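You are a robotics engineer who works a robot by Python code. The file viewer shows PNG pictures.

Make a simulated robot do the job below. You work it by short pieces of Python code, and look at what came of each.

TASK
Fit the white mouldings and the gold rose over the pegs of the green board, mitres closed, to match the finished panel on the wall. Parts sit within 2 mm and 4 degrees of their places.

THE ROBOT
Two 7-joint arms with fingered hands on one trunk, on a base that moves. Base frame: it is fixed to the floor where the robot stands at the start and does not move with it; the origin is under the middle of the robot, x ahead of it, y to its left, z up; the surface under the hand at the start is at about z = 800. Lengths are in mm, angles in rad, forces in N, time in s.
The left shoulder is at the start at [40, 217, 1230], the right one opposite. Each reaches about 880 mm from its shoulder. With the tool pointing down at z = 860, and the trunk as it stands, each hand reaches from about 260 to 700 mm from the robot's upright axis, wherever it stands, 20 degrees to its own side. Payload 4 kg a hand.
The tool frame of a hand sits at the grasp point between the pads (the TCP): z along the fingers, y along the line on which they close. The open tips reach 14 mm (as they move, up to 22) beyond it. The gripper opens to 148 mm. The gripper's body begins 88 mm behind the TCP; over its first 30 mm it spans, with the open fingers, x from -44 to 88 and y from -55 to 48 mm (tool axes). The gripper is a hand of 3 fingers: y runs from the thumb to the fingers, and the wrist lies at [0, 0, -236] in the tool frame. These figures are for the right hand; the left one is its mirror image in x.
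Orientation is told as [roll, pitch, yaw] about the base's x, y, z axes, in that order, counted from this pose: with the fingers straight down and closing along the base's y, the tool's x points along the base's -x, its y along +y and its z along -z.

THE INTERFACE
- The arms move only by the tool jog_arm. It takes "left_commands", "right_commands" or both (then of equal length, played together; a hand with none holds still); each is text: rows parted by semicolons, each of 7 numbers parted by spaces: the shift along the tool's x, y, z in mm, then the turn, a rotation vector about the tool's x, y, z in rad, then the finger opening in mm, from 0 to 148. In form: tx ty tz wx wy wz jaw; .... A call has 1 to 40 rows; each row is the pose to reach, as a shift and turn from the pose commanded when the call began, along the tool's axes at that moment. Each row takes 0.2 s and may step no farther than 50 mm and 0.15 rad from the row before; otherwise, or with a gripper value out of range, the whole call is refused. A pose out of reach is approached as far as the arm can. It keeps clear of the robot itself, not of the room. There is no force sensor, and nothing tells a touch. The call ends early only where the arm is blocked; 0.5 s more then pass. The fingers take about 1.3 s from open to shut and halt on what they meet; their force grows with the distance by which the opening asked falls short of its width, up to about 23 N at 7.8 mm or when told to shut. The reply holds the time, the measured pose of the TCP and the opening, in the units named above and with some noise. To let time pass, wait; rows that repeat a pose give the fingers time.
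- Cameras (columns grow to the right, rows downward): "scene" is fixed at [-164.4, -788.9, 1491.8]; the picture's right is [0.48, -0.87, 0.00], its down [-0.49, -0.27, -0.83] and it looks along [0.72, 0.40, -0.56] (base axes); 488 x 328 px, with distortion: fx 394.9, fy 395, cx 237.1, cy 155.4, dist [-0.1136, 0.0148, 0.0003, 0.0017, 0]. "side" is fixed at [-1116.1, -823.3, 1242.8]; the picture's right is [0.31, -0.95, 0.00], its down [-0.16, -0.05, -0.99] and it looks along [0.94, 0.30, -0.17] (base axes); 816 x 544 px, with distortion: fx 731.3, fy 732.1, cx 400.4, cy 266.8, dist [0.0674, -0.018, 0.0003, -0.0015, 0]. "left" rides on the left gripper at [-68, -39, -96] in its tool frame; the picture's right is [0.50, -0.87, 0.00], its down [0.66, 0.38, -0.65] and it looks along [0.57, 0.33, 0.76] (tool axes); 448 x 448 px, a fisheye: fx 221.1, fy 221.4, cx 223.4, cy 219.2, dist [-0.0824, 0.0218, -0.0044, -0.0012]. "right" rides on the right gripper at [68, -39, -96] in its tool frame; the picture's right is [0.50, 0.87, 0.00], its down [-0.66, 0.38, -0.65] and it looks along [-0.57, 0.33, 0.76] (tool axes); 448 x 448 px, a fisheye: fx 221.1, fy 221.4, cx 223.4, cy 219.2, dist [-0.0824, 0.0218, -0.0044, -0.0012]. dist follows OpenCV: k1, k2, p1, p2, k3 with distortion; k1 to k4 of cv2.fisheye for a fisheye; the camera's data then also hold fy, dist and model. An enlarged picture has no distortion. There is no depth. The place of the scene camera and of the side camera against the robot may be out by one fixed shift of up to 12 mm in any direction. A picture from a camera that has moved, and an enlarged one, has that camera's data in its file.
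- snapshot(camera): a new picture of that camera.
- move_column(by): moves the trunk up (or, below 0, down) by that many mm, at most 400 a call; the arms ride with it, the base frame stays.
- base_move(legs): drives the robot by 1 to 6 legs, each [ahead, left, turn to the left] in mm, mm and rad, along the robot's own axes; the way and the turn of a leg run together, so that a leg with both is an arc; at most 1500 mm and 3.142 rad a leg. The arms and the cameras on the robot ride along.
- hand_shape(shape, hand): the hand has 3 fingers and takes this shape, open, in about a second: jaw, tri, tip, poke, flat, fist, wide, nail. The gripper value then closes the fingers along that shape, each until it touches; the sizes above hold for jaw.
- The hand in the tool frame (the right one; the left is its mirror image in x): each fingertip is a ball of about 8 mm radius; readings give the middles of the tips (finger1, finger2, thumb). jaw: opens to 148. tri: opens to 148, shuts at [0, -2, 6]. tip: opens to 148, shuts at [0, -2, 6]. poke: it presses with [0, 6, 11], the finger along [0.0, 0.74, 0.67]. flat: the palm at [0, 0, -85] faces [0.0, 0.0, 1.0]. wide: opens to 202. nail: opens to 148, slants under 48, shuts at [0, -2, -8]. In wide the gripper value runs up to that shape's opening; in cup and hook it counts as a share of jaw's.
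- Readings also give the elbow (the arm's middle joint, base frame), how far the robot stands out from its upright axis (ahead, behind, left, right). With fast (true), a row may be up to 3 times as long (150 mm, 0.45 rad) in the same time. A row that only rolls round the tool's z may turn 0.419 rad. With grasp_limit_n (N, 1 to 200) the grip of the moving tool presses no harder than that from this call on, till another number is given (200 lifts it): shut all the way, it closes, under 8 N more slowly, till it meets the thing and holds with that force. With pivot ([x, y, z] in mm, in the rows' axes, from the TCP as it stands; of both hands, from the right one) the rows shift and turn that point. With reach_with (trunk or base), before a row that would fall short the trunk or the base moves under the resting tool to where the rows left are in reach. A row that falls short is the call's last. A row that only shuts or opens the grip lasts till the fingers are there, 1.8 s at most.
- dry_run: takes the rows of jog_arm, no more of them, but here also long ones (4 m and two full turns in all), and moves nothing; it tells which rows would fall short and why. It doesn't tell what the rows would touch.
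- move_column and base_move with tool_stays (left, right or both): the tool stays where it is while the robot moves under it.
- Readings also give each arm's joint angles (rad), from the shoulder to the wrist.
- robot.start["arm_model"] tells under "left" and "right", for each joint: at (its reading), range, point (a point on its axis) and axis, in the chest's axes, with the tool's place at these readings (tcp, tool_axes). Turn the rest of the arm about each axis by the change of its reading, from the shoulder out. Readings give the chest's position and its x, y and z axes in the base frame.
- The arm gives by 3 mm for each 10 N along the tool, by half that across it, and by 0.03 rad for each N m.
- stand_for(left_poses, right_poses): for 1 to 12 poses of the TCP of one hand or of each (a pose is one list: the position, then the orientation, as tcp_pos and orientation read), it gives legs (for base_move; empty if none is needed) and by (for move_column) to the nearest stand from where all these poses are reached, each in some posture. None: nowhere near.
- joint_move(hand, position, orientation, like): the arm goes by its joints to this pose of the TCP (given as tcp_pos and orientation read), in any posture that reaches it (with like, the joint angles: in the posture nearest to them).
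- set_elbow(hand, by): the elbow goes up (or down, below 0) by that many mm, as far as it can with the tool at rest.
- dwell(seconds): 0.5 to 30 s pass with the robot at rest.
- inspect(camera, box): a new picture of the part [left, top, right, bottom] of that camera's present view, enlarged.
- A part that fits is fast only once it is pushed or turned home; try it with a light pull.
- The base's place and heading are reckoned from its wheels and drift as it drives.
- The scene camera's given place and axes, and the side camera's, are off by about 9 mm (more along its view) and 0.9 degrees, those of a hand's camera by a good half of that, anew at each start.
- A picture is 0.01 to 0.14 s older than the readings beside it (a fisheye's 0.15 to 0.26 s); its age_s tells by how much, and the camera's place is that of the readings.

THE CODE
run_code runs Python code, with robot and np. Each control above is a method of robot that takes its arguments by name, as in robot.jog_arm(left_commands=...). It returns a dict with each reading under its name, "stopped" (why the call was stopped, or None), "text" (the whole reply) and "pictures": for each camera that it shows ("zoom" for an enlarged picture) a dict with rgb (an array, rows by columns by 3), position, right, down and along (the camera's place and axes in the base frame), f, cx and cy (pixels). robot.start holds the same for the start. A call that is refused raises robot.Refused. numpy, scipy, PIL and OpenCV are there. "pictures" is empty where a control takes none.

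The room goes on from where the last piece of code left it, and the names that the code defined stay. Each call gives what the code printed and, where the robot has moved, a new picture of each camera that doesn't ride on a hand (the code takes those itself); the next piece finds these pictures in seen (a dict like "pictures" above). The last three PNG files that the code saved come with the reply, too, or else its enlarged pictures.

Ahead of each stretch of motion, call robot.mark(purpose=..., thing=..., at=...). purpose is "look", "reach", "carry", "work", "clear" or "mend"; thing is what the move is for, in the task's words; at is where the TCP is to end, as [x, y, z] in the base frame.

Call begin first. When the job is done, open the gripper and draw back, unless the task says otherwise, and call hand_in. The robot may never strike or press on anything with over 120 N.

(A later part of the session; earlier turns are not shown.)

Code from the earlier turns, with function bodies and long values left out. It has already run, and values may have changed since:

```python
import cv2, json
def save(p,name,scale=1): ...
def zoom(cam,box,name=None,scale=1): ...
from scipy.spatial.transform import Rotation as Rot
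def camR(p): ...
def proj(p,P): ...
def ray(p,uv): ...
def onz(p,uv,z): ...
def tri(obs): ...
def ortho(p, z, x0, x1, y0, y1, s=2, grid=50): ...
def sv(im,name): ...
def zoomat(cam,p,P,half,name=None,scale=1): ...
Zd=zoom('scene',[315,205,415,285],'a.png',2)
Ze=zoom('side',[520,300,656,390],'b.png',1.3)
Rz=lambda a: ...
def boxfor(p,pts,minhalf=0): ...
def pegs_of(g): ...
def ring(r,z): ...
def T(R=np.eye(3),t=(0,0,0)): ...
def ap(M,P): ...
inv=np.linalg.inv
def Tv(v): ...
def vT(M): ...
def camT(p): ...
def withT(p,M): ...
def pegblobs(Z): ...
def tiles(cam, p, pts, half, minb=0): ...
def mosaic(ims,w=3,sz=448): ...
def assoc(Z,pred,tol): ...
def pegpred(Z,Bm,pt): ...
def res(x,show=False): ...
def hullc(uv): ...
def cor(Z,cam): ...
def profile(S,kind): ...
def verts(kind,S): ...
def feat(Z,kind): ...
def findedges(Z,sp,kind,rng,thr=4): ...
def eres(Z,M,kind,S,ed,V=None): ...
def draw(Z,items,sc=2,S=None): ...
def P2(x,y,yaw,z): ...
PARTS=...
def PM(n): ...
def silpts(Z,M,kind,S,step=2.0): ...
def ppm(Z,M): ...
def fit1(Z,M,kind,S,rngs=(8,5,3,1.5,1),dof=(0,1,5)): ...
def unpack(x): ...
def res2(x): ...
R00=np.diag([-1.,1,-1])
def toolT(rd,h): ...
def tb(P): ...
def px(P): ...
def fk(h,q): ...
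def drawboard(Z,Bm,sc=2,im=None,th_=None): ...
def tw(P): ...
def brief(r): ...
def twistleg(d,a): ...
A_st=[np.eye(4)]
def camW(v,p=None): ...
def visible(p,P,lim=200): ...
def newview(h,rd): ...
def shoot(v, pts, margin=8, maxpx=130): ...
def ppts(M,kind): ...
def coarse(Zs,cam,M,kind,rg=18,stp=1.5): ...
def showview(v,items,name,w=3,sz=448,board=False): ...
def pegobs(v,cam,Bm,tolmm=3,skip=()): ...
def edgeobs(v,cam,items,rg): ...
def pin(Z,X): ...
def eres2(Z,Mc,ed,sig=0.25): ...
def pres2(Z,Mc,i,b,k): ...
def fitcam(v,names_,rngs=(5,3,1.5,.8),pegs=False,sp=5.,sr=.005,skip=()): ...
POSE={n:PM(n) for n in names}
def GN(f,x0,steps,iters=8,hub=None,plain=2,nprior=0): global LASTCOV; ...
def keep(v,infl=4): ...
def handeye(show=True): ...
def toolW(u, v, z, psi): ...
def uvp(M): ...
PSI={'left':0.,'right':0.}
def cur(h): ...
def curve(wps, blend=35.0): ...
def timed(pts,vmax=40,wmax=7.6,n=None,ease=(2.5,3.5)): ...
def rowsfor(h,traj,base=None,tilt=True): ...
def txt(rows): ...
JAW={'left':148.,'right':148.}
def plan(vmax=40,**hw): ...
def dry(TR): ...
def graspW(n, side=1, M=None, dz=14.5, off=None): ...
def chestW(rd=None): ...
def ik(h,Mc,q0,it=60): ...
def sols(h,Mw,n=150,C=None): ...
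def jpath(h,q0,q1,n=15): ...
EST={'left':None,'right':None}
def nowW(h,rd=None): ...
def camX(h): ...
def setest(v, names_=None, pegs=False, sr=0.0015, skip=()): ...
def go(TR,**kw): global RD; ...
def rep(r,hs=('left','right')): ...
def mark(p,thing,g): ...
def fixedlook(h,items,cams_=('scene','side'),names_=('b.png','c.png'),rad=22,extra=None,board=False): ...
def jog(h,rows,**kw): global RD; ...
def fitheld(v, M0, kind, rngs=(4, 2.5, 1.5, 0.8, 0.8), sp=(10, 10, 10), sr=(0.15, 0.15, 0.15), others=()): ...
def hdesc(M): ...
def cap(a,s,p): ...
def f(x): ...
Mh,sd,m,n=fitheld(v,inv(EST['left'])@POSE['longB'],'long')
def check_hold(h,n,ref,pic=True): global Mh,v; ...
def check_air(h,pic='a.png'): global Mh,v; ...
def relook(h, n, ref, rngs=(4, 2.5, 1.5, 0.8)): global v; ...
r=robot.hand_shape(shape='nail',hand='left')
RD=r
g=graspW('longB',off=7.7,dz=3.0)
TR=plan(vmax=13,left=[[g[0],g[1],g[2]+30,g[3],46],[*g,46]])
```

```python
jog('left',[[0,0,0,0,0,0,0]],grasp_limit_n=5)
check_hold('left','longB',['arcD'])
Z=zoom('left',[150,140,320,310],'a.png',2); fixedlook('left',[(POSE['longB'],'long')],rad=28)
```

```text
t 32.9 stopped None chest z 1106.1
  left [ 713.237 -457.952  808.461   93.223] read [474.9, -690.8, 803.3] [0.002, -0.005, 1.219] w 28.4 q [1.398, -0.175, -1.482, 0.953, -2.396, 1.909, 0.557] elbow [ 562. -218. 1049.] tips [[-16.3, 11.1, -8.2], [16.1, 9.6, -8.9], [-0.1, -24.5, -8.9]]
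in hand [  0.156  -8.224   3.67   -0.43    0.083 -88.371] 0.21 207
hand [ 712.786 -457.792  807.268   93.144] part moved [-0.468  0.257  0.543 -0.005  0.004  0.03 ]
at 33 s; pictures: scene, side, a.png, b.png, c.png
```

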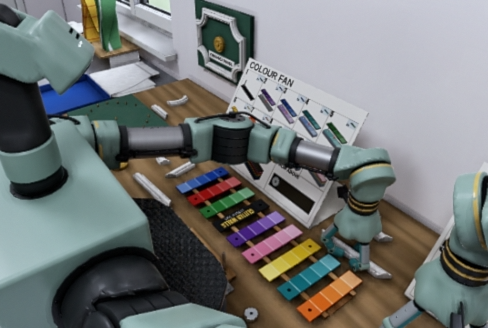

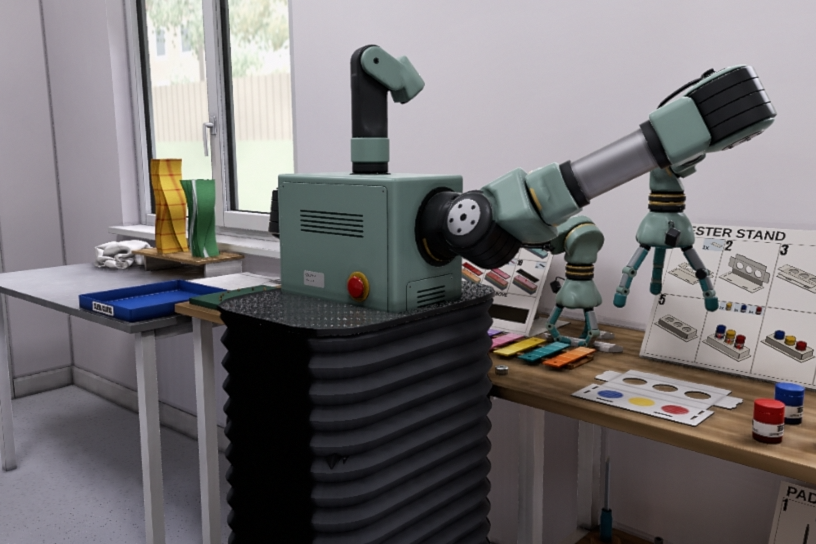

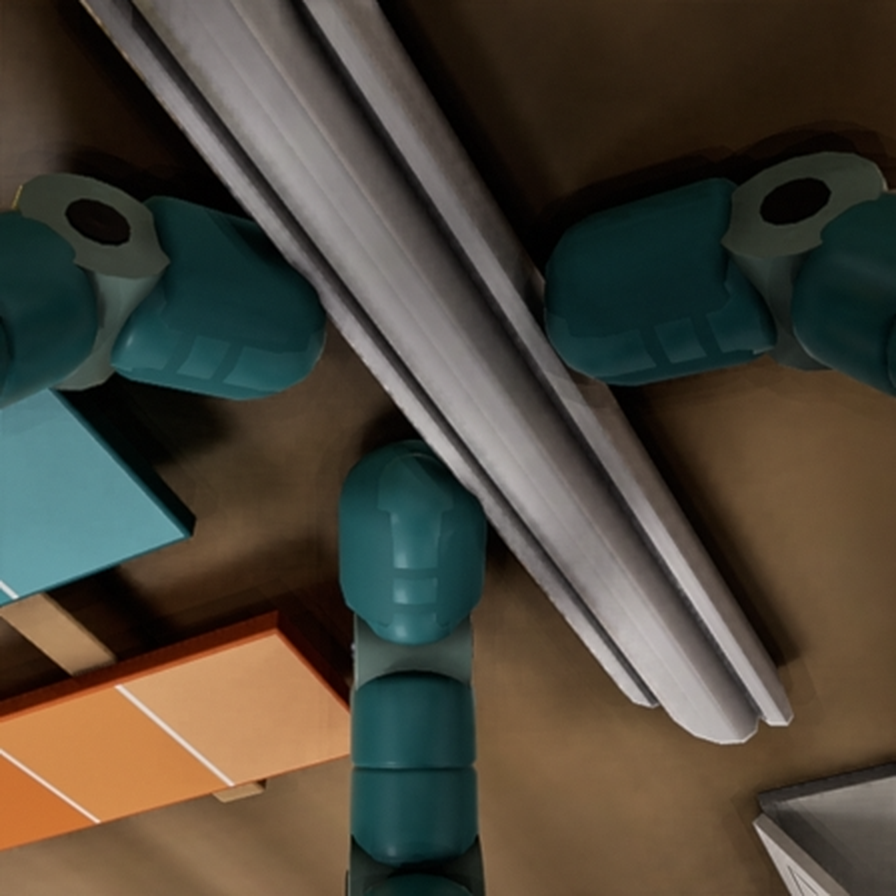

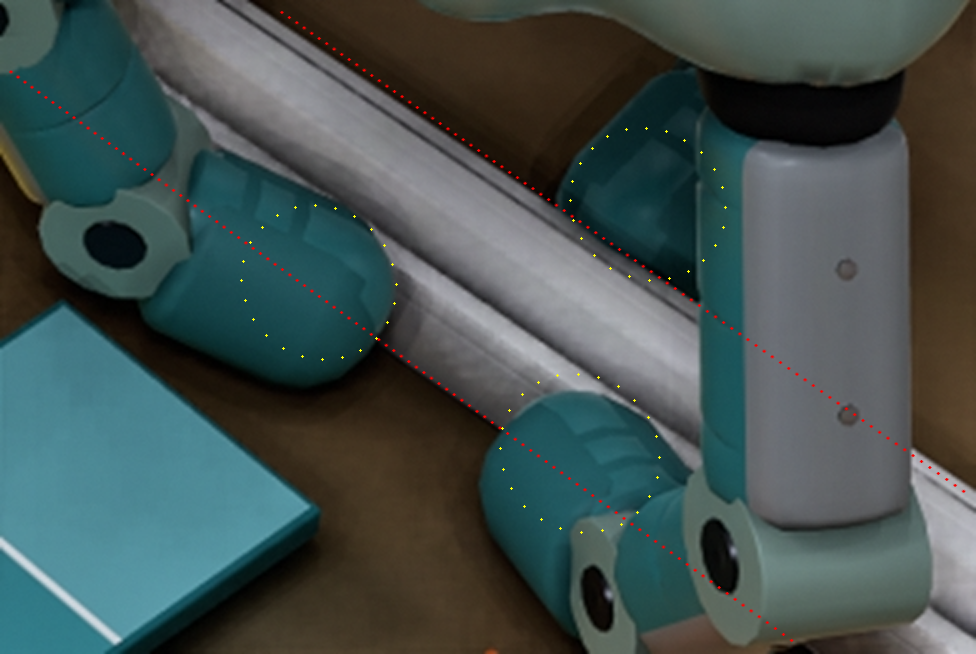

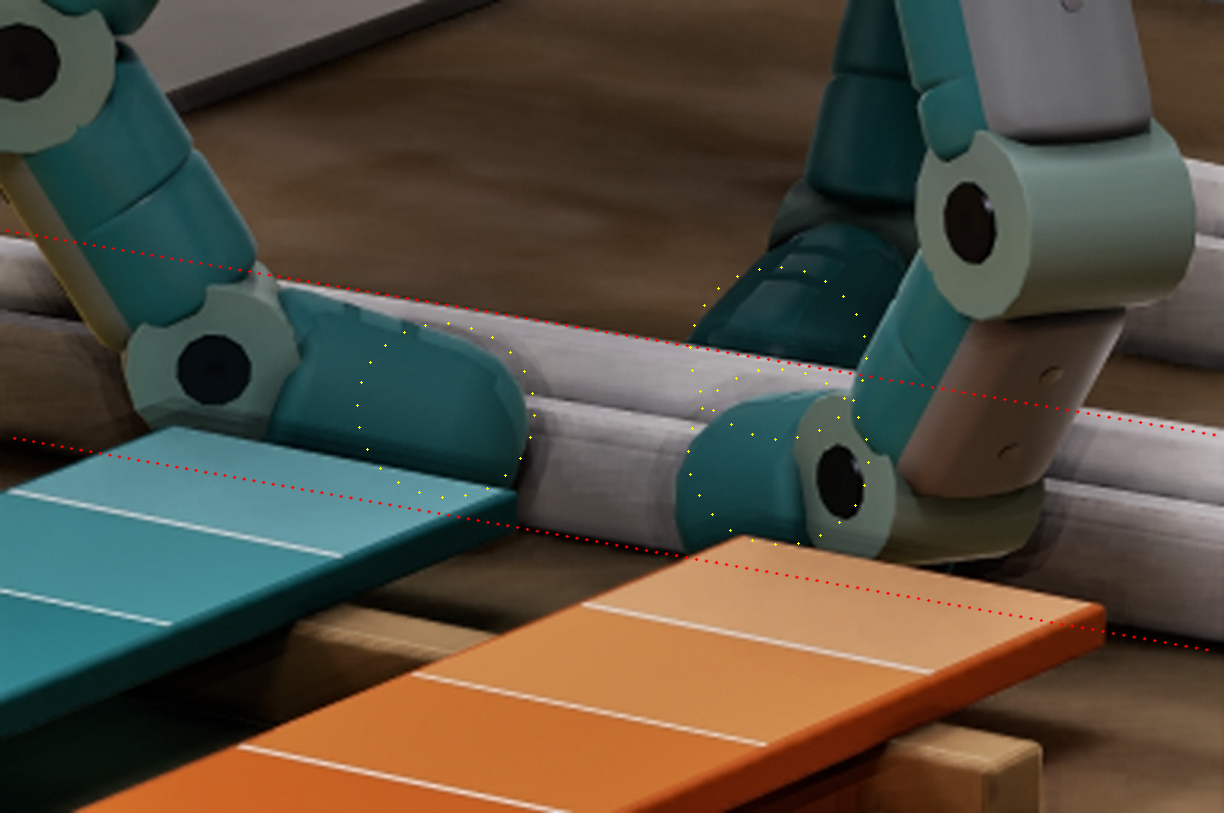

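```python
HELD={'left':('longB',Mh.copy())}; mark('carry','long white moulding',[600,-200,930])
jog('left',[[0,0,-z,0,0,0,0] for z in(3,9,17,24,28,29)])
check_air('left'); fixedlook('left',[(nowW('left')@Mh,'long')],rad=28)
```

```text
t 34.5 stopped None chest z 1106.1
  left [ 713.161 -456.813  834.766   93.144] read [475.6, -690.1, 830.8] [0.002, -0.005, 1.219] w 26.4 q [1.452, -0.169, -1.477, 0.974, -2.372, 1.951, 0.55] elbow [ 569. -215. 1072.] tips [[-16.6, 10.5, -9.2], [16.1, 9.6, -8.9], [0.5, -23.9, -7.5]]
in hand [  0.291  -8.578   3.46   -0.097  -1.229 -89.055] was [  0.156  -8.224   3.67   -0.43    0.083 -88.371] 0.1 206
at 35 s; pictures: scene, side, a.png, b.png, c.png
```

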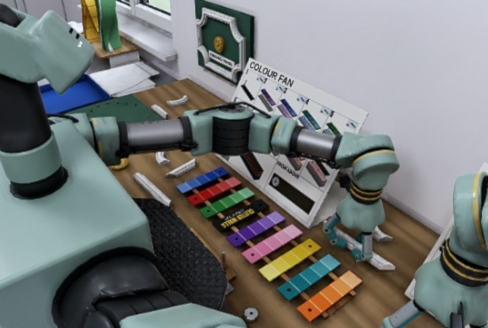

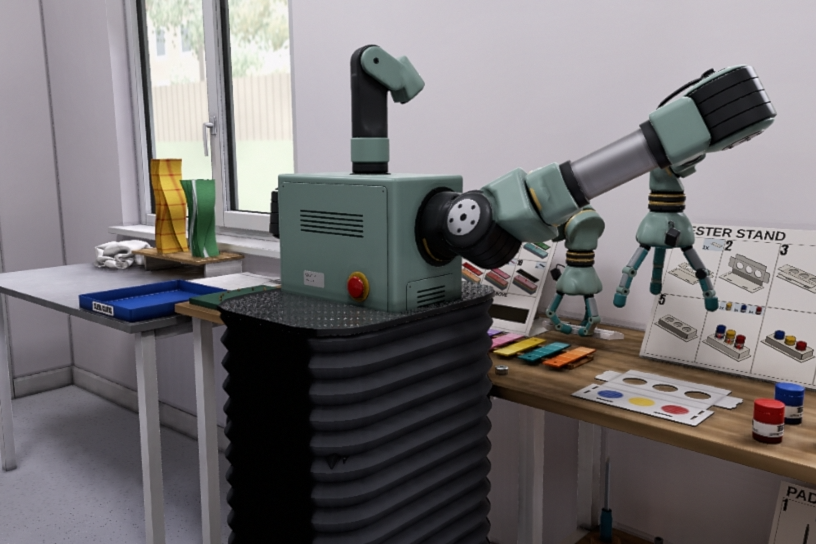

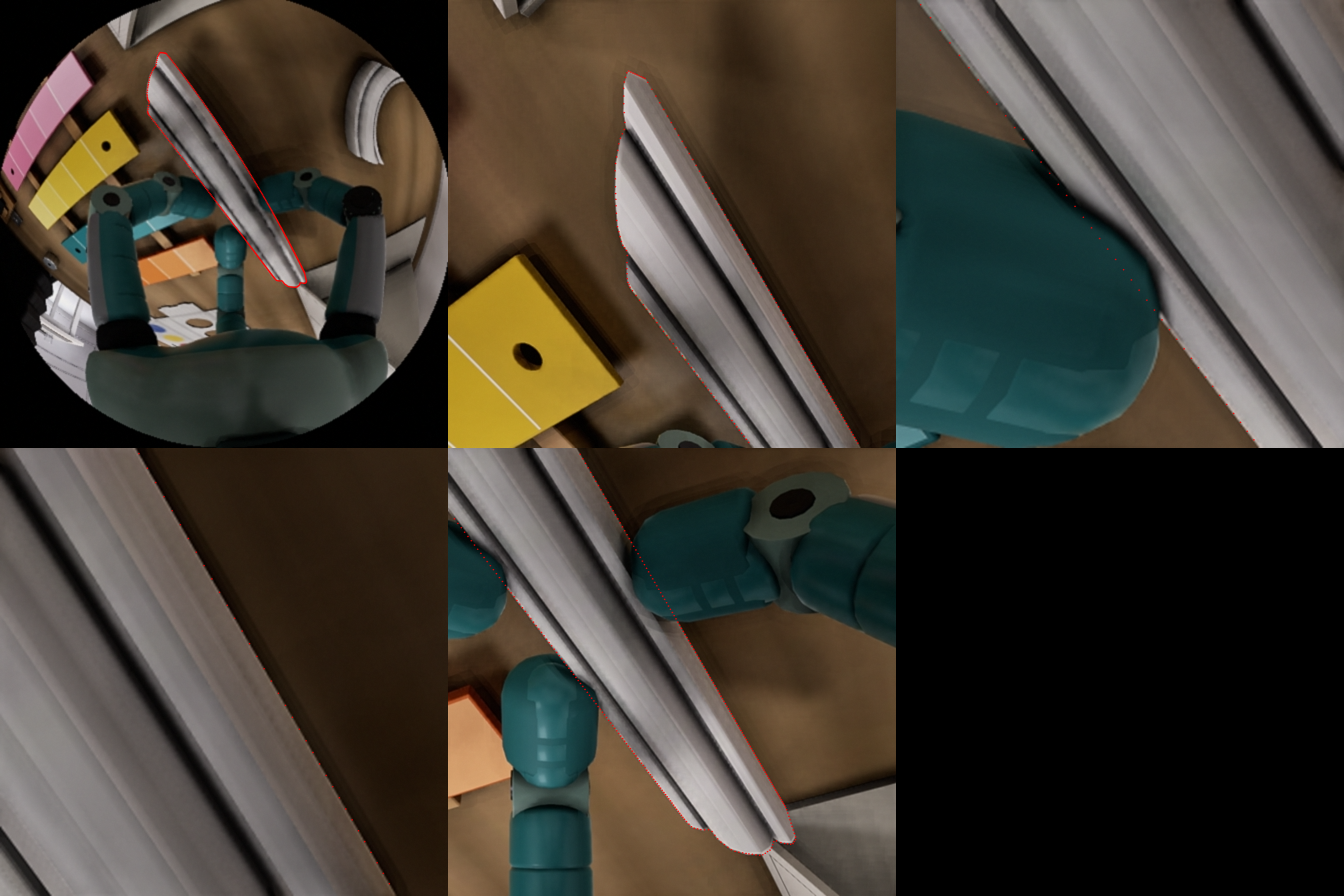

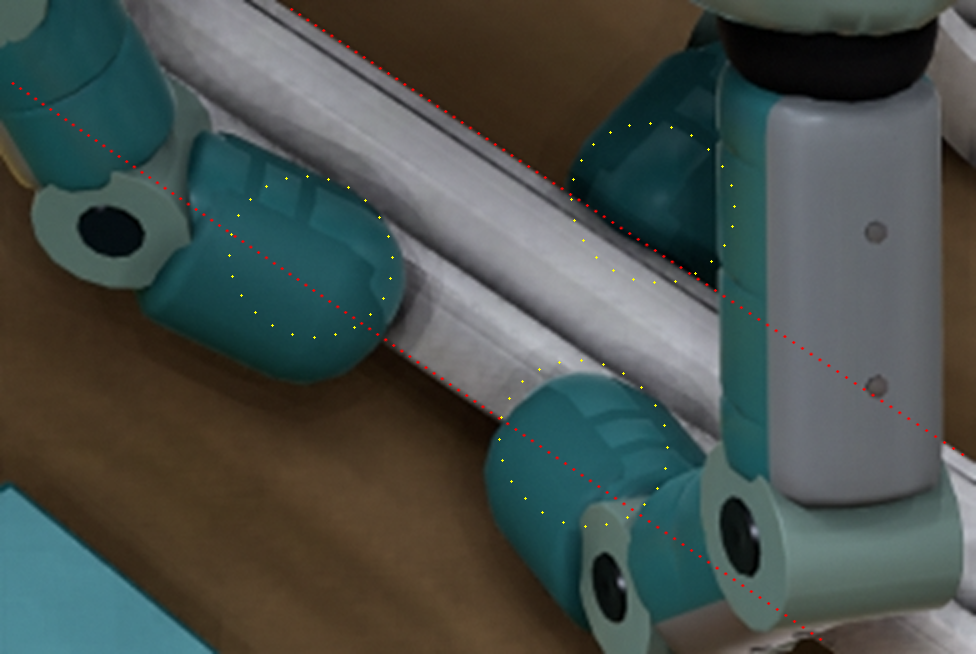

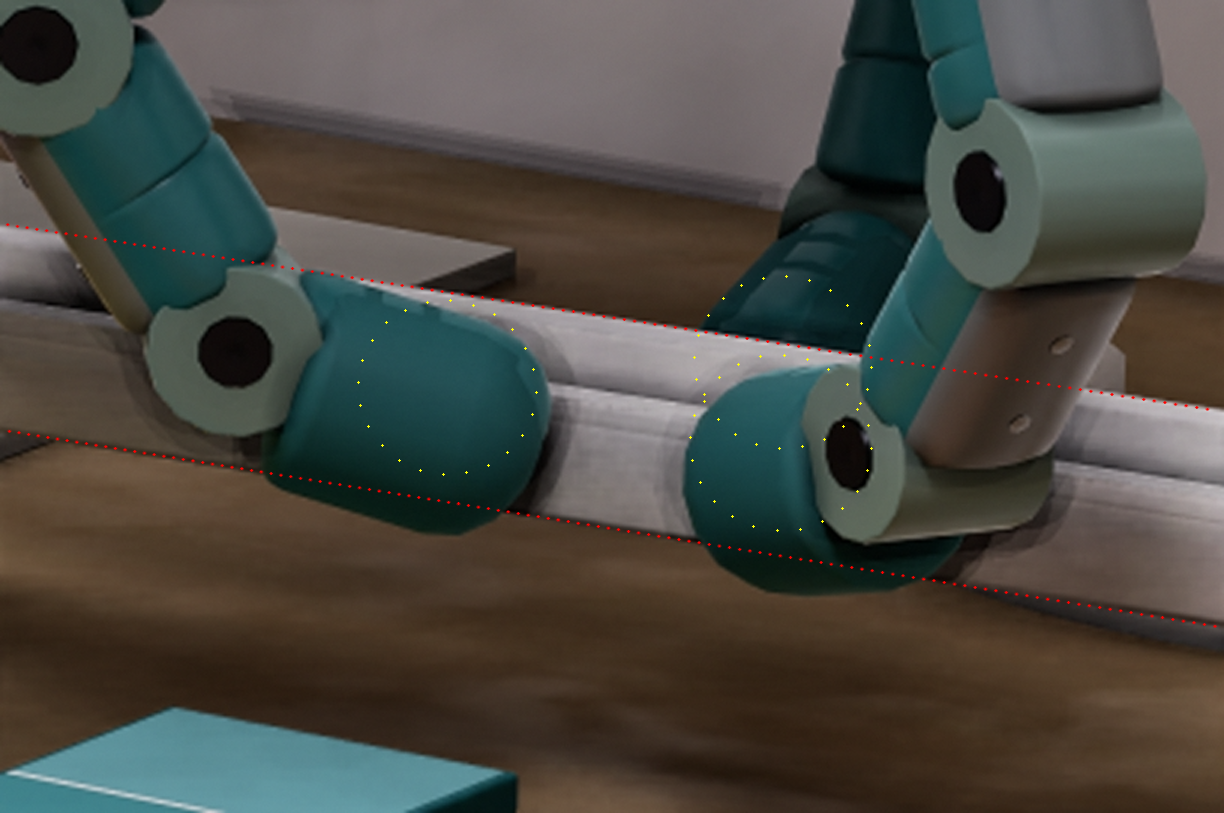

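```python
EST['left']=None
mark('carry','long white moulding',[590,-200,880])
TR=plan(vmax=26,left=[[690,-455,880,92,0],[595,-330,885,90,0],[590,-200,885,90,0]]); dry(TR); go(TR)
check_air('left',None)
tgt=(610,-650,1005,45); q,ok=ik('right',inv(chestW())@toolW(*tgt),[1.82,1.0,-1.45,1.9,-2.2,2.35,0.9]); q_now=np.array(RD['right_joint angles']); print(q,ok); print(np.round(jpath('right',q_now,q,11)))
```

```text
16 rows: every row is in reach
left fingertips at the last pose, as now bent (base frame): [[460.0, -387.0, 890.0], [448.0, -416.0, 890.0], [485.0, -415.0, 889.0]]
t 38.2 stopped None chest z 1102.6
  left [ 590.583 -200.335  884.336   89.839] read [462.2, -405.5, 881.2] [0.005, 0.002, 1.161] w 26.4 q [1.461, 0.642, -1.372, 2.098, -2.323, 2.143, 0.698] elbow [ 521.   68. 1079.] tips [[-16.6, 10.5, -9.2], [16.1, 9.6, -8.9], [0.5, -23.9, -7.5]]
  miss left [ 0.583 -0.335 -0.664 -0.161]
in hand [  0.266  -8.866   3.688  -0.045  -1.769 -89.63 ] was [  0.291  -8.578   3.46   -0.097  -1.229 -89.055] 0.22 209
[ 1.802  1.    -1.44   1.903 -2.193  2.318  0.877] True
[[ 547. -702.  976.    0.  327. -862. 1278.]
 [ 531. -750.  984.    2.  279. -885. 1259.]
 [ 516. -780.  979.    5.  245. -903. 1226.]
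 [ 506. -791.  965.    8.  227. -916. 1186.]
 [ 507. -787.  947.   12.  228. -922. 1145.]
 [ 517. -769.  934.   16.  247. -923. 1110.]
 [ 535. -743.  928.   17.  279. -918. 1086.]
 [ 556. -714.  932.   17.  320. -908. 1078.]
 [ 576. -686.  947.   14.  363. -892. 1089.]
 [ 595. -664.  971.    8.  402. -873. 1118.]
 [ 610. -650. 1005.    0.  430. -849. 1162.]]
at 38 s; pictures: scene, side, 232_zoom.png, 233_zoom.png, 234_zoom.png
```

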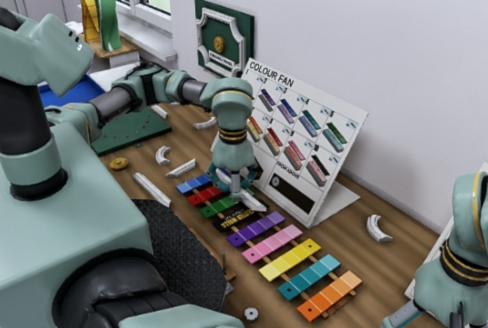

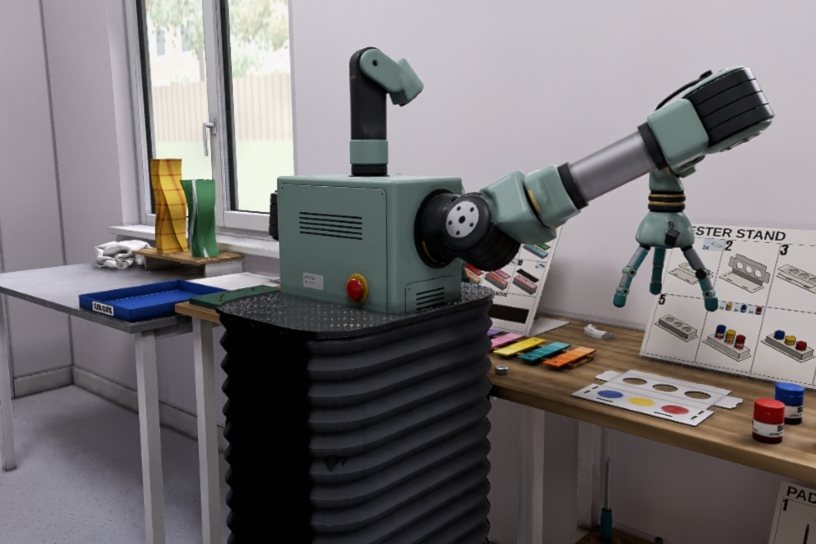

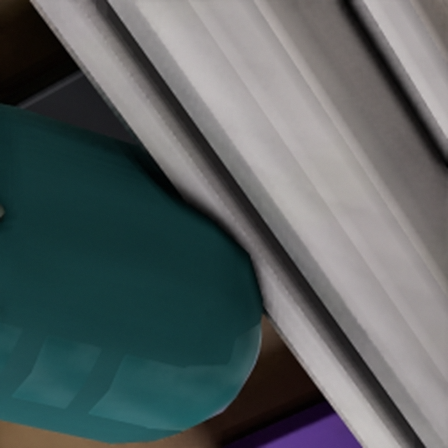

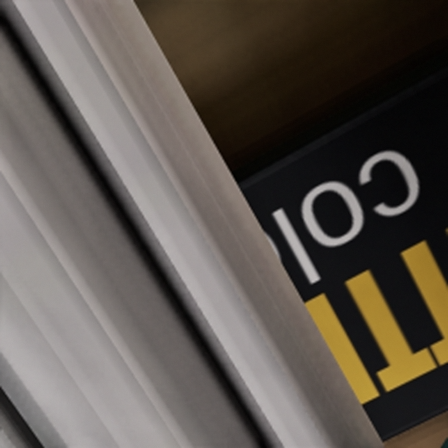

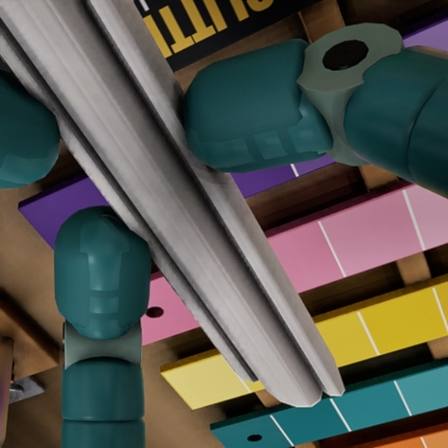

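```python
def odo(M):
    M=inv(A_st[-1])@M; return [float(x) for x in M[:3,3]],[float(x) for x in Rot.from_matrix(M[:3,:3]@R00).as_euler('xyz')]
tgt=(600,-660,1010,45); q,ok=ik('right',inv(chestW())@toolW(*tgt),[1.8,1.0,-1.42,1.9,-2.2,2.35,0.9]); print(q,jpath('right',q_now,q,21)[:,2].min())
g=graspW('arcD',off=6,dz=3); mark('reach','curved white moulding at the far right',g)
p,o=odo(toolW(*tgt))
r=robot.joint_move(hand='right',position=p,orientation=o,like=[float(x) for x in q]); RD=r; PSI['right']=45; rep(r)
r=robot.hand_shape(shape='nail',hand='right'); RD=r
TR=plan(right=[[740,-490,930,g[3],46],[g[0],g[1],g[2]+75,g[3],46],[g[0],g[1],g[2]+45,g[3],46]]); dry(TR)
dry(plan(right=[[740,-490,930,g[3],46],[g[0],g[1],g[2]+75,g[3],46],[*g,46]]))
v=newview('right',RD); shoot(v,ppts(POSE['arcD'],'arc'),14); showview(v,[(POSE['arcD'],'arc')],'a.png'); vr2=v
check_air('left',None)
```

```text
[ 1.813  1.034 -1.43   1.926 -2.199  2.348  0.85 ] 933.5750013164101
t 44.1 stopped None chest z 1106.8
  left [ 590.7   -199.848  884.236   89.954] read [462.5, -405.1, 881.1] [0.005, 0.0, 1.163] w 26.4 q [1.45, 0.642, -1.372, 2.1, -2.334, 2.142, 0.698] elbow [ 520.   71. 1078.] tips [[-16.6, 10.5, -9.2], [16.1, 9.6, -8.9], [0.5, -23.9, -7.5]]
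  right [ 599.505 -659.837 1010.936   44.805] read [288.5, -831.0, 1007.8] [0.0, -0.004, 0.375] w 147.9 q [1.782, 1.042, -1.384, 1.955, -2.22, 2.372, 0.86] elbow [ 418. -860. 1162.] tips [[71.3, 41.3, 6.5], [-71.2, 40.5, 6.1], [-0.4, -82.2, 6.2]]
13 rows: every row is in reach
right fingertips at the last pose, as now bent (base frame): [[496.0, -716.0, 840.0], [612.0, -634.0, 839.0], [625.0, -776.0, 839.0]]
14 rows: every row is in reach
right fingertips at the last pose, as now bent (base frame): [[496.0, -716.0, 795.0], [612.0, -634.0, 794.0], [625.0, -776.0, 794.0]]
in hand [  0.275  -8.878   3.66   -0.048  -1.802 -89.648] was [  0.266  -8.866   3.688  -0.045  -1.769 -89.63 ] 0.2 209
at 45 s; pictures: scene, side, a.png
```

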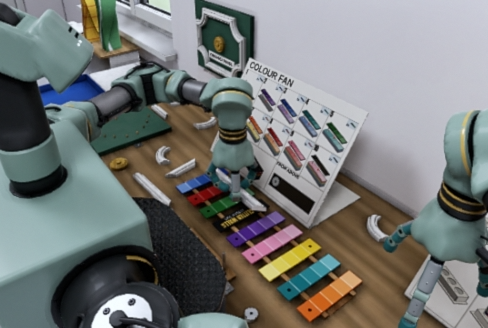

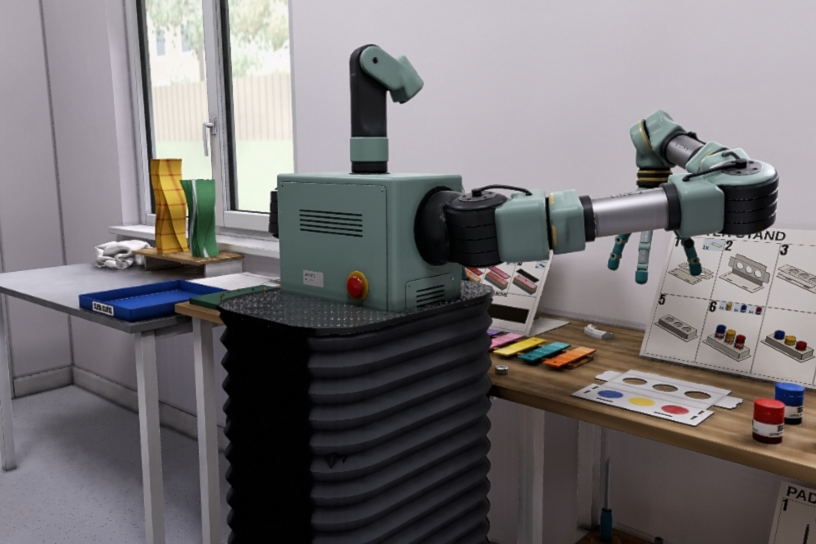

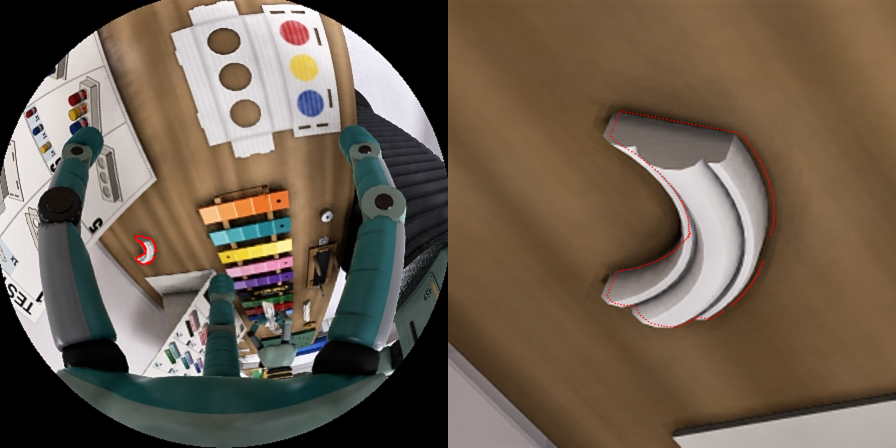

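```python
C=chestW(); qn=np.array(RD['right_joint angles']); M,p,a=fk('right',qn); print('now wrist',tb(ap(C,p[5])),'axis5',tb(C[:3,:3]@a[4]),'axis6',tb(C[:3,:3]@a[5]))
for z in(45,0):
    q,ok=ik('right',inv(C)@toolW(g[0],g[1],g[2]+z,g[3]),[1.5,.15,-1.5,.81,-2.2,1.85,.62]); M,p,a=fk('right',q); print(q,ok,'wrist',tb(ap(C,p[5])),'axis5',tb(C[:3,:3]@a[4]),'axis6',tb(C[:3,:3]@a[5]))
Z=zoom('side',[600,90,790,217]); Zq=cor(Z,'side'); im=cv2.resize(Z['rgb'],None,fx=1.5,fy=1.5)
M,p,a=fk('right',qn); off=nowW('right')[:3,3]-(C@M)[:3,3]; w=ap(C,p[5])+off
for k,col in((4,(255,0,0)),(5,(0,0,255)),(6,(255,255,0))):
    for s in range(-100,101,25):
        qq=proj(Zq,w+s*C[:3,:3]@a[k])*1.5; cv2.circle(im,tuple(qq.astype(int)),4,col,-1); cv2.putText(im,str(s),tuple(qq.astype(int)),0,.4,col)
sv(im,'a.png'); print(ppm(Zq,T(t=w))*1.5)
```

```text
now wrist [ 593.935 -657.312 1249.751] axis5 [0.544 0.786 0.293] axis6 [-0.06   0.864 -0.499]
[ 1.521  0.146 -1.542  0.806 -2.222  1.883  0.614] True wrist [ 817.557 -432.899 1086.646] axis5 [ 0.788  0.615 -0.02 ] axis6 [-0.053  0.864 -0.5  ]
[ 1.444  0.131 -1.533  0.77  -2.237  1.805  0.631] True wrist [ 817.559 -432.899 1041.646] axis5 [ 0.798  0.598 -0.076] axis6 [-0.067  0.863 -0.5  ]
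3.6190414225351497
at 45 s; pictures: a.png
```

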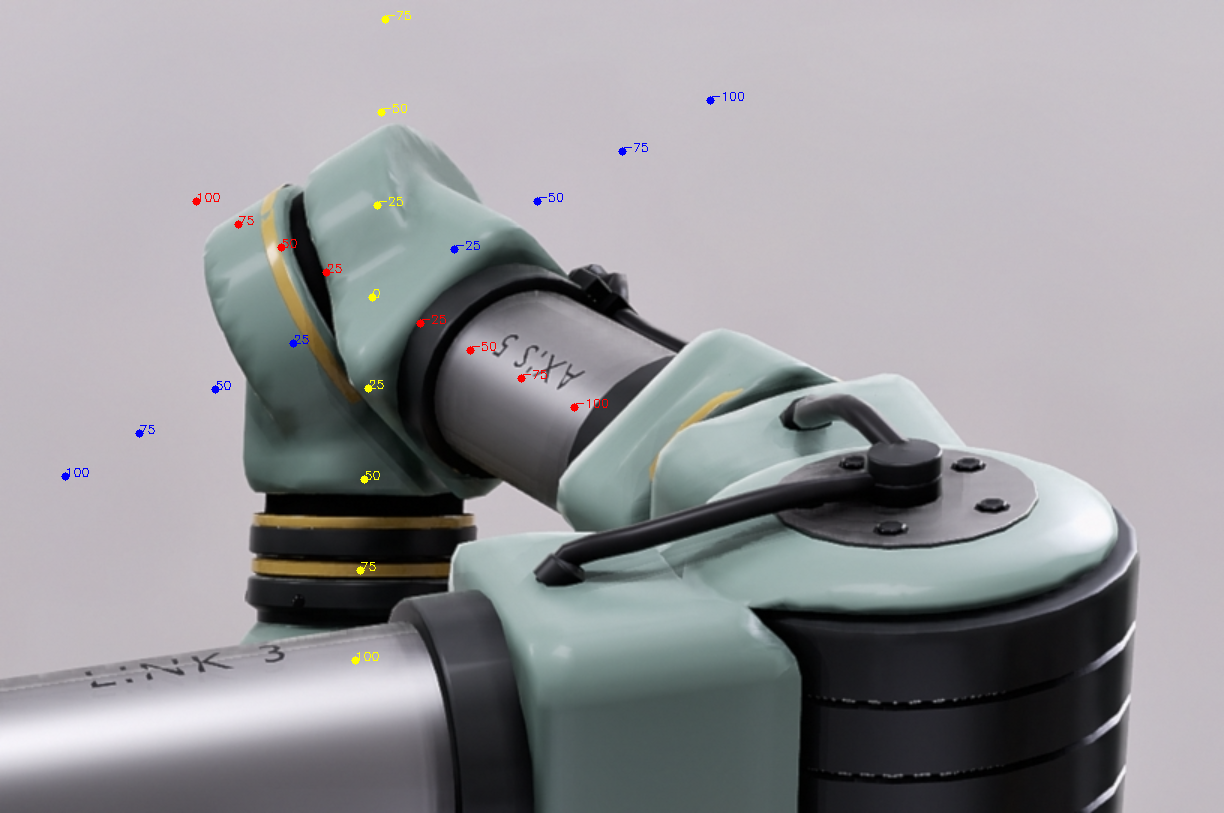

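```python
def hold1(TR,n=1): return {h:np.vstack([t]+[t[-1:]]*n) for h,t in TR.items()}
def jawfrom(TR,h,w,k=0): TR[h][k:,4]=w; return TR
def lookat(h,ns,rngs=(6,3,1.5,.8),pegs=False,skip=(),margin=12,keepit=True,pic='a.png'):
    global v
    v=newview(h,RD); v['cam']=nowW(h)@camX(h)
    for k in ns: shoot(v,ppts(POSE[k],PARTS[k][0]),margin)
    o=fitcam(v,ns,rngs=rngs,sp=10,sr=.002,pegs=pegs,skip=skip); EST[h]=v['cam']@inv(camX(h))
    print('hand',cur(h),'reading',uvp(A_st[-1]@toolT(RD,h)),'res',round(o[1],2),o[2:])
    if keepit:
        w=dict(v); fitcam(w,ns,rngs=(.8,),sp=20,sr=.03,pegs=pegs,skip=skip); keep(w)
    if pic: showview(v,[(POSE[k],PARTS[k][0]) for k in ns],pic,board=pegs)
fitcam(vr2,['arcD'],sp=20,sr=.03); keep(vr2)
TR=plan(right=[[740,-490,930,g[3],46],[g[0],g[1],g[2]+75,g[3],46],[g[0],g[1],g[2]+42,g[3],46]]); go(hold1(jawfrom(TR,'right',46)))
lookat('right',['arcD']); handeye(); EST['right']=v['cam']@inv(camX('right')); print(cur('right'))
fixedlook('right',[(POSE['arcD'],'arc')],rad=28)
```

```text
t 49.0 stopped None chest z 1108.0
  right [ 816.328 -432.759  845.936   58.441] read [577.5, -708.3, 842.8] [-0.001, 0.009, 0.613] w 47.3 q [1.504, 0.161, -1.51, 0.859, -2.272, 1.906, 0.635] elbow [ 581. -586. 1092.] tips [[25.6, 14.9, -8.6], [-25.6, 15.0, -9.1], [-0.2, -30.7, -8.4]]
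  miss right [-1.341  0.235 -2.097  0.111]
hand [ 813.126 -430.871  846.147   58.437] reading [ 816.328 -432.759  845.936   58.441] res 0.17 (95, 0)
left d [-4.72   3.018 -5.232  0.006 -0.006  0.002] in tool [-3.337  3.524 -5.934] sd [0.559 0.996 1.097]
right d [ 0.243  1.175  7.133 -0.002  0.002  0.007] in tool [-4.681  2.983  4.637] sd [0.812 1.048 1.138]
zoff 3.108533983173853 1.326199974484085 stands [ -2.522 -13.385  -0.013]
   left 1 [-0.74   0.955 -1.853] [-0.667 -2.822 -2.901]
   left 1 [ 1.055 -0.171 -0.279] [-1.926 -2.315 -1.818]
   right 1 [-1.411  0.054  0.022] [-0.997  2.441  0.298]
   right 1 [-1.041  0.348 -0.742] [4.335 3.447 5.762]
[ 814.478 -431.884  846.448   58.634]
at 49 s; pictures: scene, side, a.png, b.png, c.png
```

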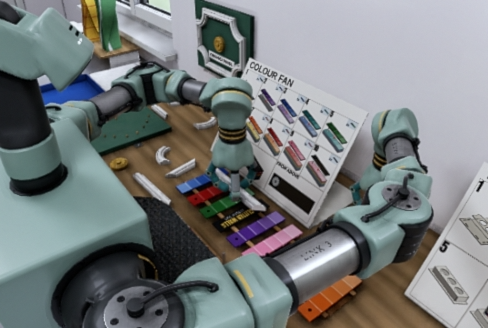

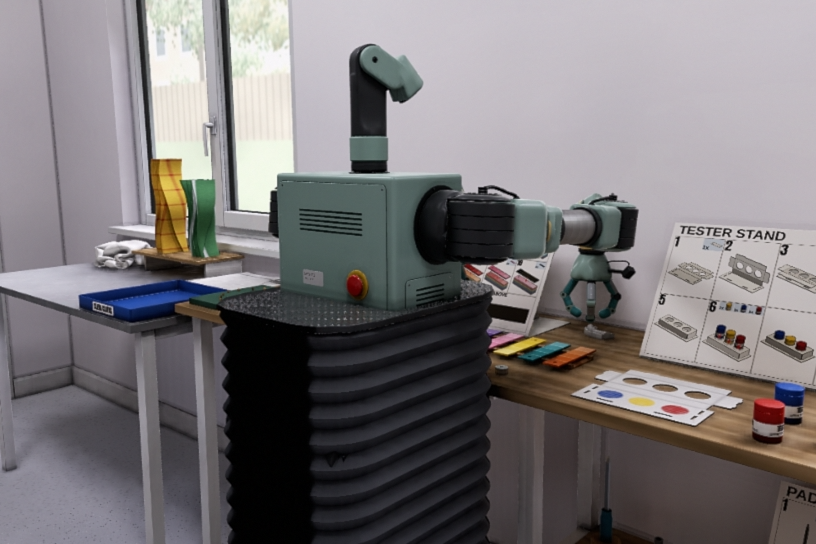

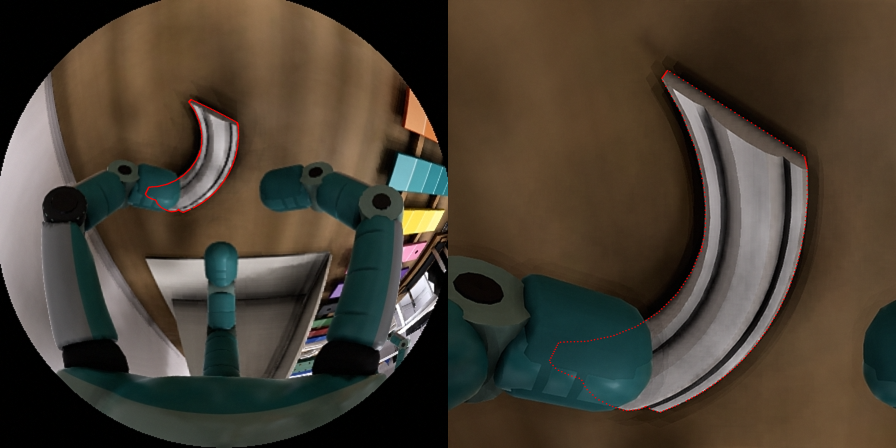

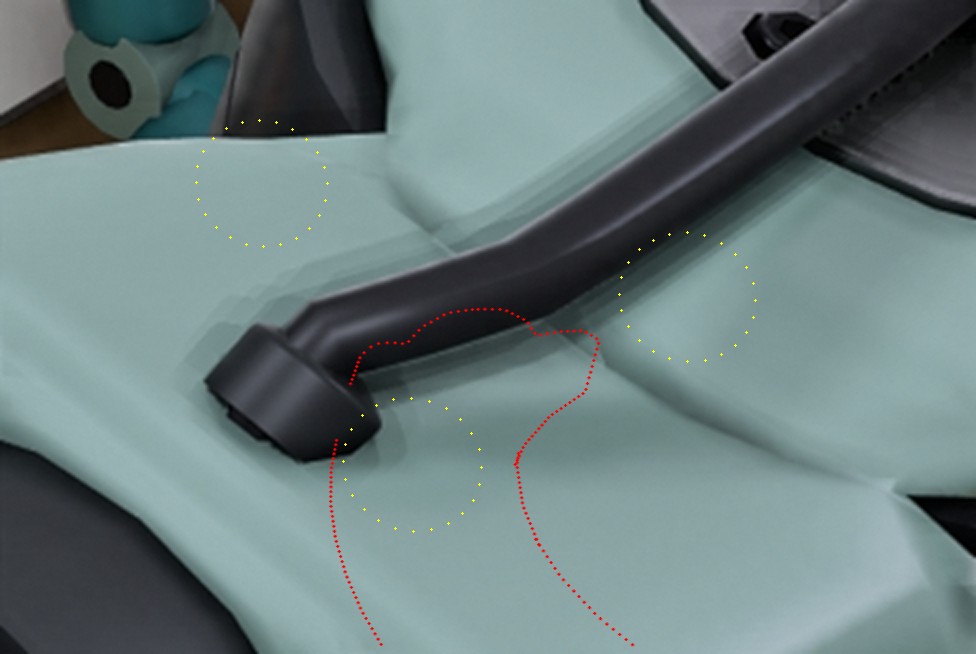

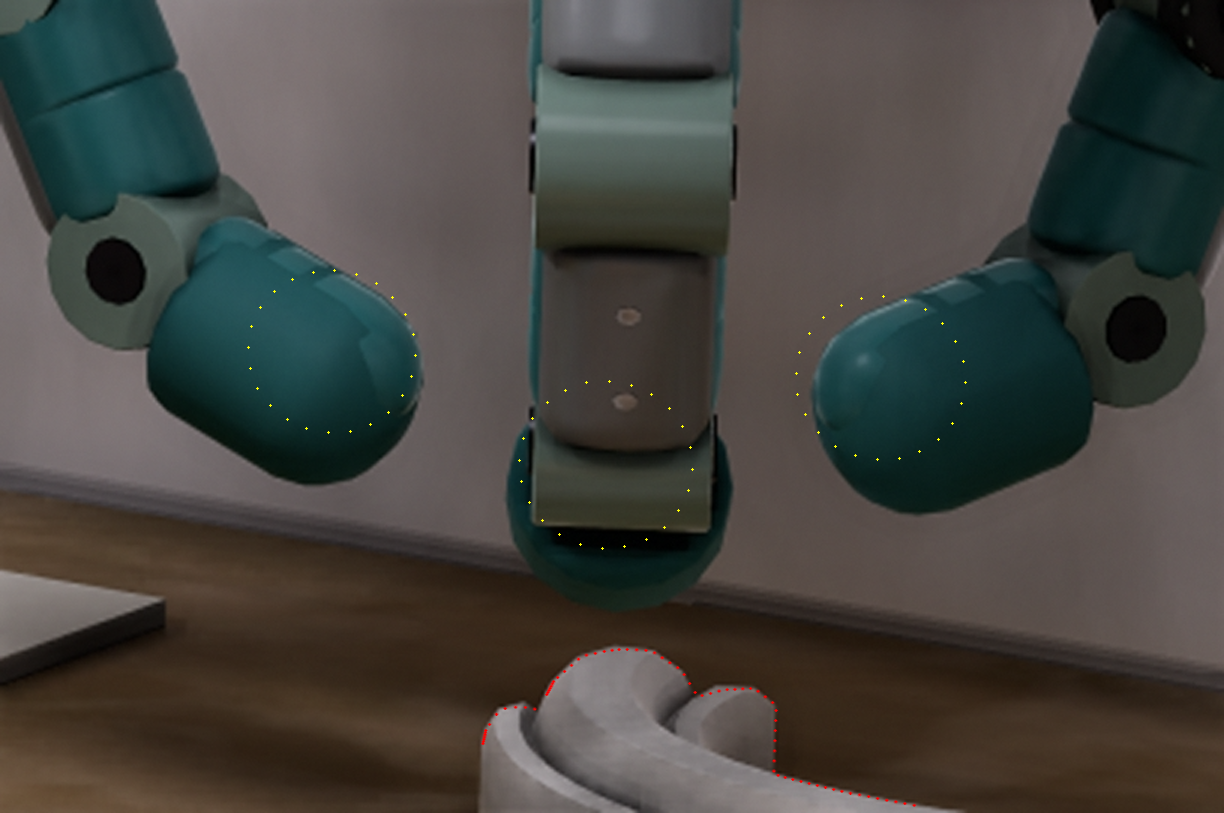

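```python
EST['right'][:3,3]+=tw([.5,-.9,-.3])
g=graspW('arcD',off=6.5,dz=2.8)
TR=plan(vmax=13,right=[[g[0],g[1],g[2]+22,g[3],46],[*g,46]]); go(hold1(TR))
lookat('right',['arcD'],rngs=(3,1.5,.8)); fixedlook('right',[(POSE['arcD'],'arc')],cams_=('side',),rad=28)
```

```text
t 50.9 stopped None chest z 1108.0
  right [ 817.539 -433.061  805.05    58.577] read [579.7, -709.6, 801.7] [0.0, 0.0, 0.612] w 47.3 q [1.436, 0.148, -1.503, 0.815, -2.278, 1.826, 0.646] elbow [ 577. -582. 1065.] tips [[25.6, 14.9, -8.6], [-25.6, 15.0, -9.1], [-0.2, -30.7, -8.4]]
  miss right [ 0.296 -0.329 -0.784  0.247]
hand [ 815.653 -433.912  806.224   58.56 ] reading [ 817.772 -432.826  804.809   58.565] res 0.2 (110, 0)
at 51 s; pictures: scene, side, a.png, b.png
```

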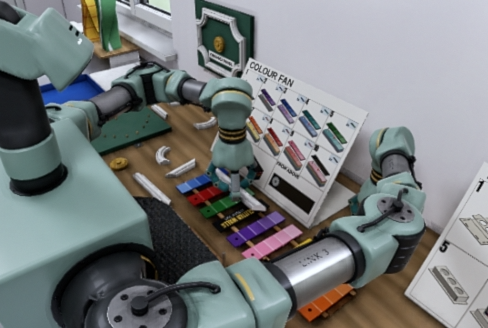

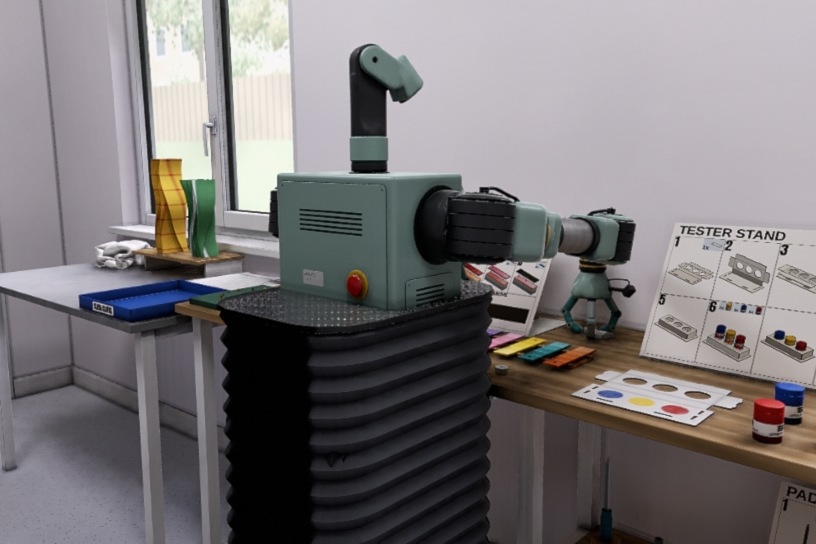

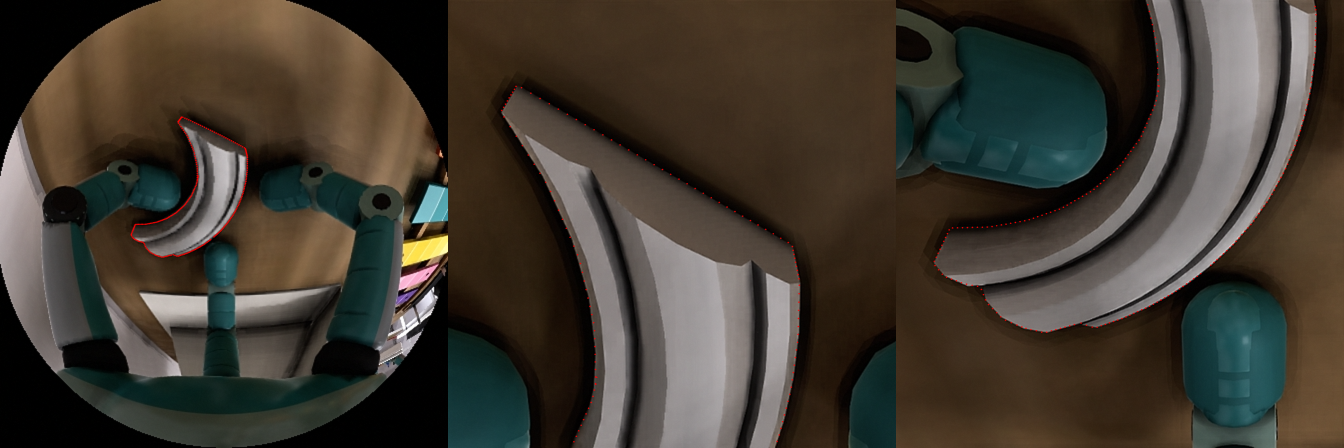

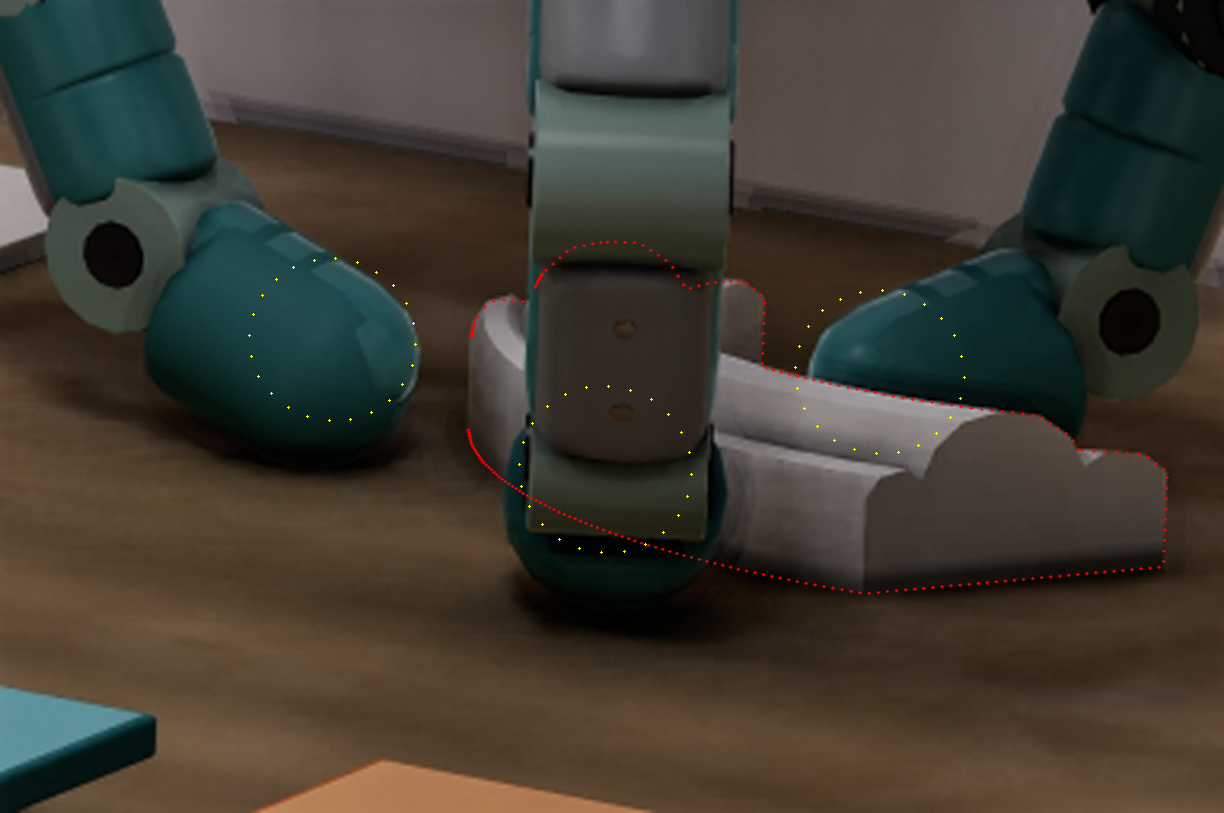

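```python
jog('right',[[0,0,1.3,0,0,0,46],[0,0,1.3,0,0,0,0]],grasp_limit_n=5)
check_hold('right','arcD',[]); HELD['right']=('arcD',Mh.copy())
fixedlook('right',[(POSE['arcD'],'arc')],cams_=('side',),rad=28)
if 15<RD['right_width']<40 and abs(hdesc(Mh)[3:5]).max()<4:
    mark('carry','curved white moulding',[600,-480,885])
    jog('right',[[0,0,-z,0,0,0,0] for z in(3,9,17,24,28,29)])
    check_air('right'); fixedlook('right',[(nowW('right')@Mh,'arc')],cams_=('side',),names_=('c.png',),rad=28)
```

```text
t 52.6 stopped None chest z 1108.0
  right [ 815.544 -435.156  803.722   58.56 ] read [579.1, -710.7, 799.2] [0.0, 0.0, 0.612] w 26.2 q [1.433, 0.147, -1.503, 0.813, -2.278, 1.822, 0.646] elbow [ 578. -580. 1063.] tips [[16.2, 10.5, -8.1], [-14.8, 9.7, -8.8], [0.3, -21.2, -9.1]]
in hand [ -6.765  -5.524   2.953   0.65    0.714 -95.427] 0.53 85
t 54.1 stopped None chest z 1108.0
  right [ 816.561 -434.098  833.424   58.56 ] read [580.5, -710.1, 828.9] [0.0, 0.0, 0.612] w 25.3 q [1.485, 0.155, -1.511, 0.834, -2.264, 1.871, 0.635] elbow [ 578. -585. 1083.] tips [[15.3, 10.1, -9.3], [-14.5, 9.3, -9.6], [0.0, -23.3, -8.3]]
in hand [ -2.344  -6.92    0.855  -0.402  -0.463 -94.344] was [ -6.765  -5.524   2.953   0.65    0.714 -95.427] 0.22 115
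at 54 s; pictures: scene, side, b.png, a.png, c.png
```

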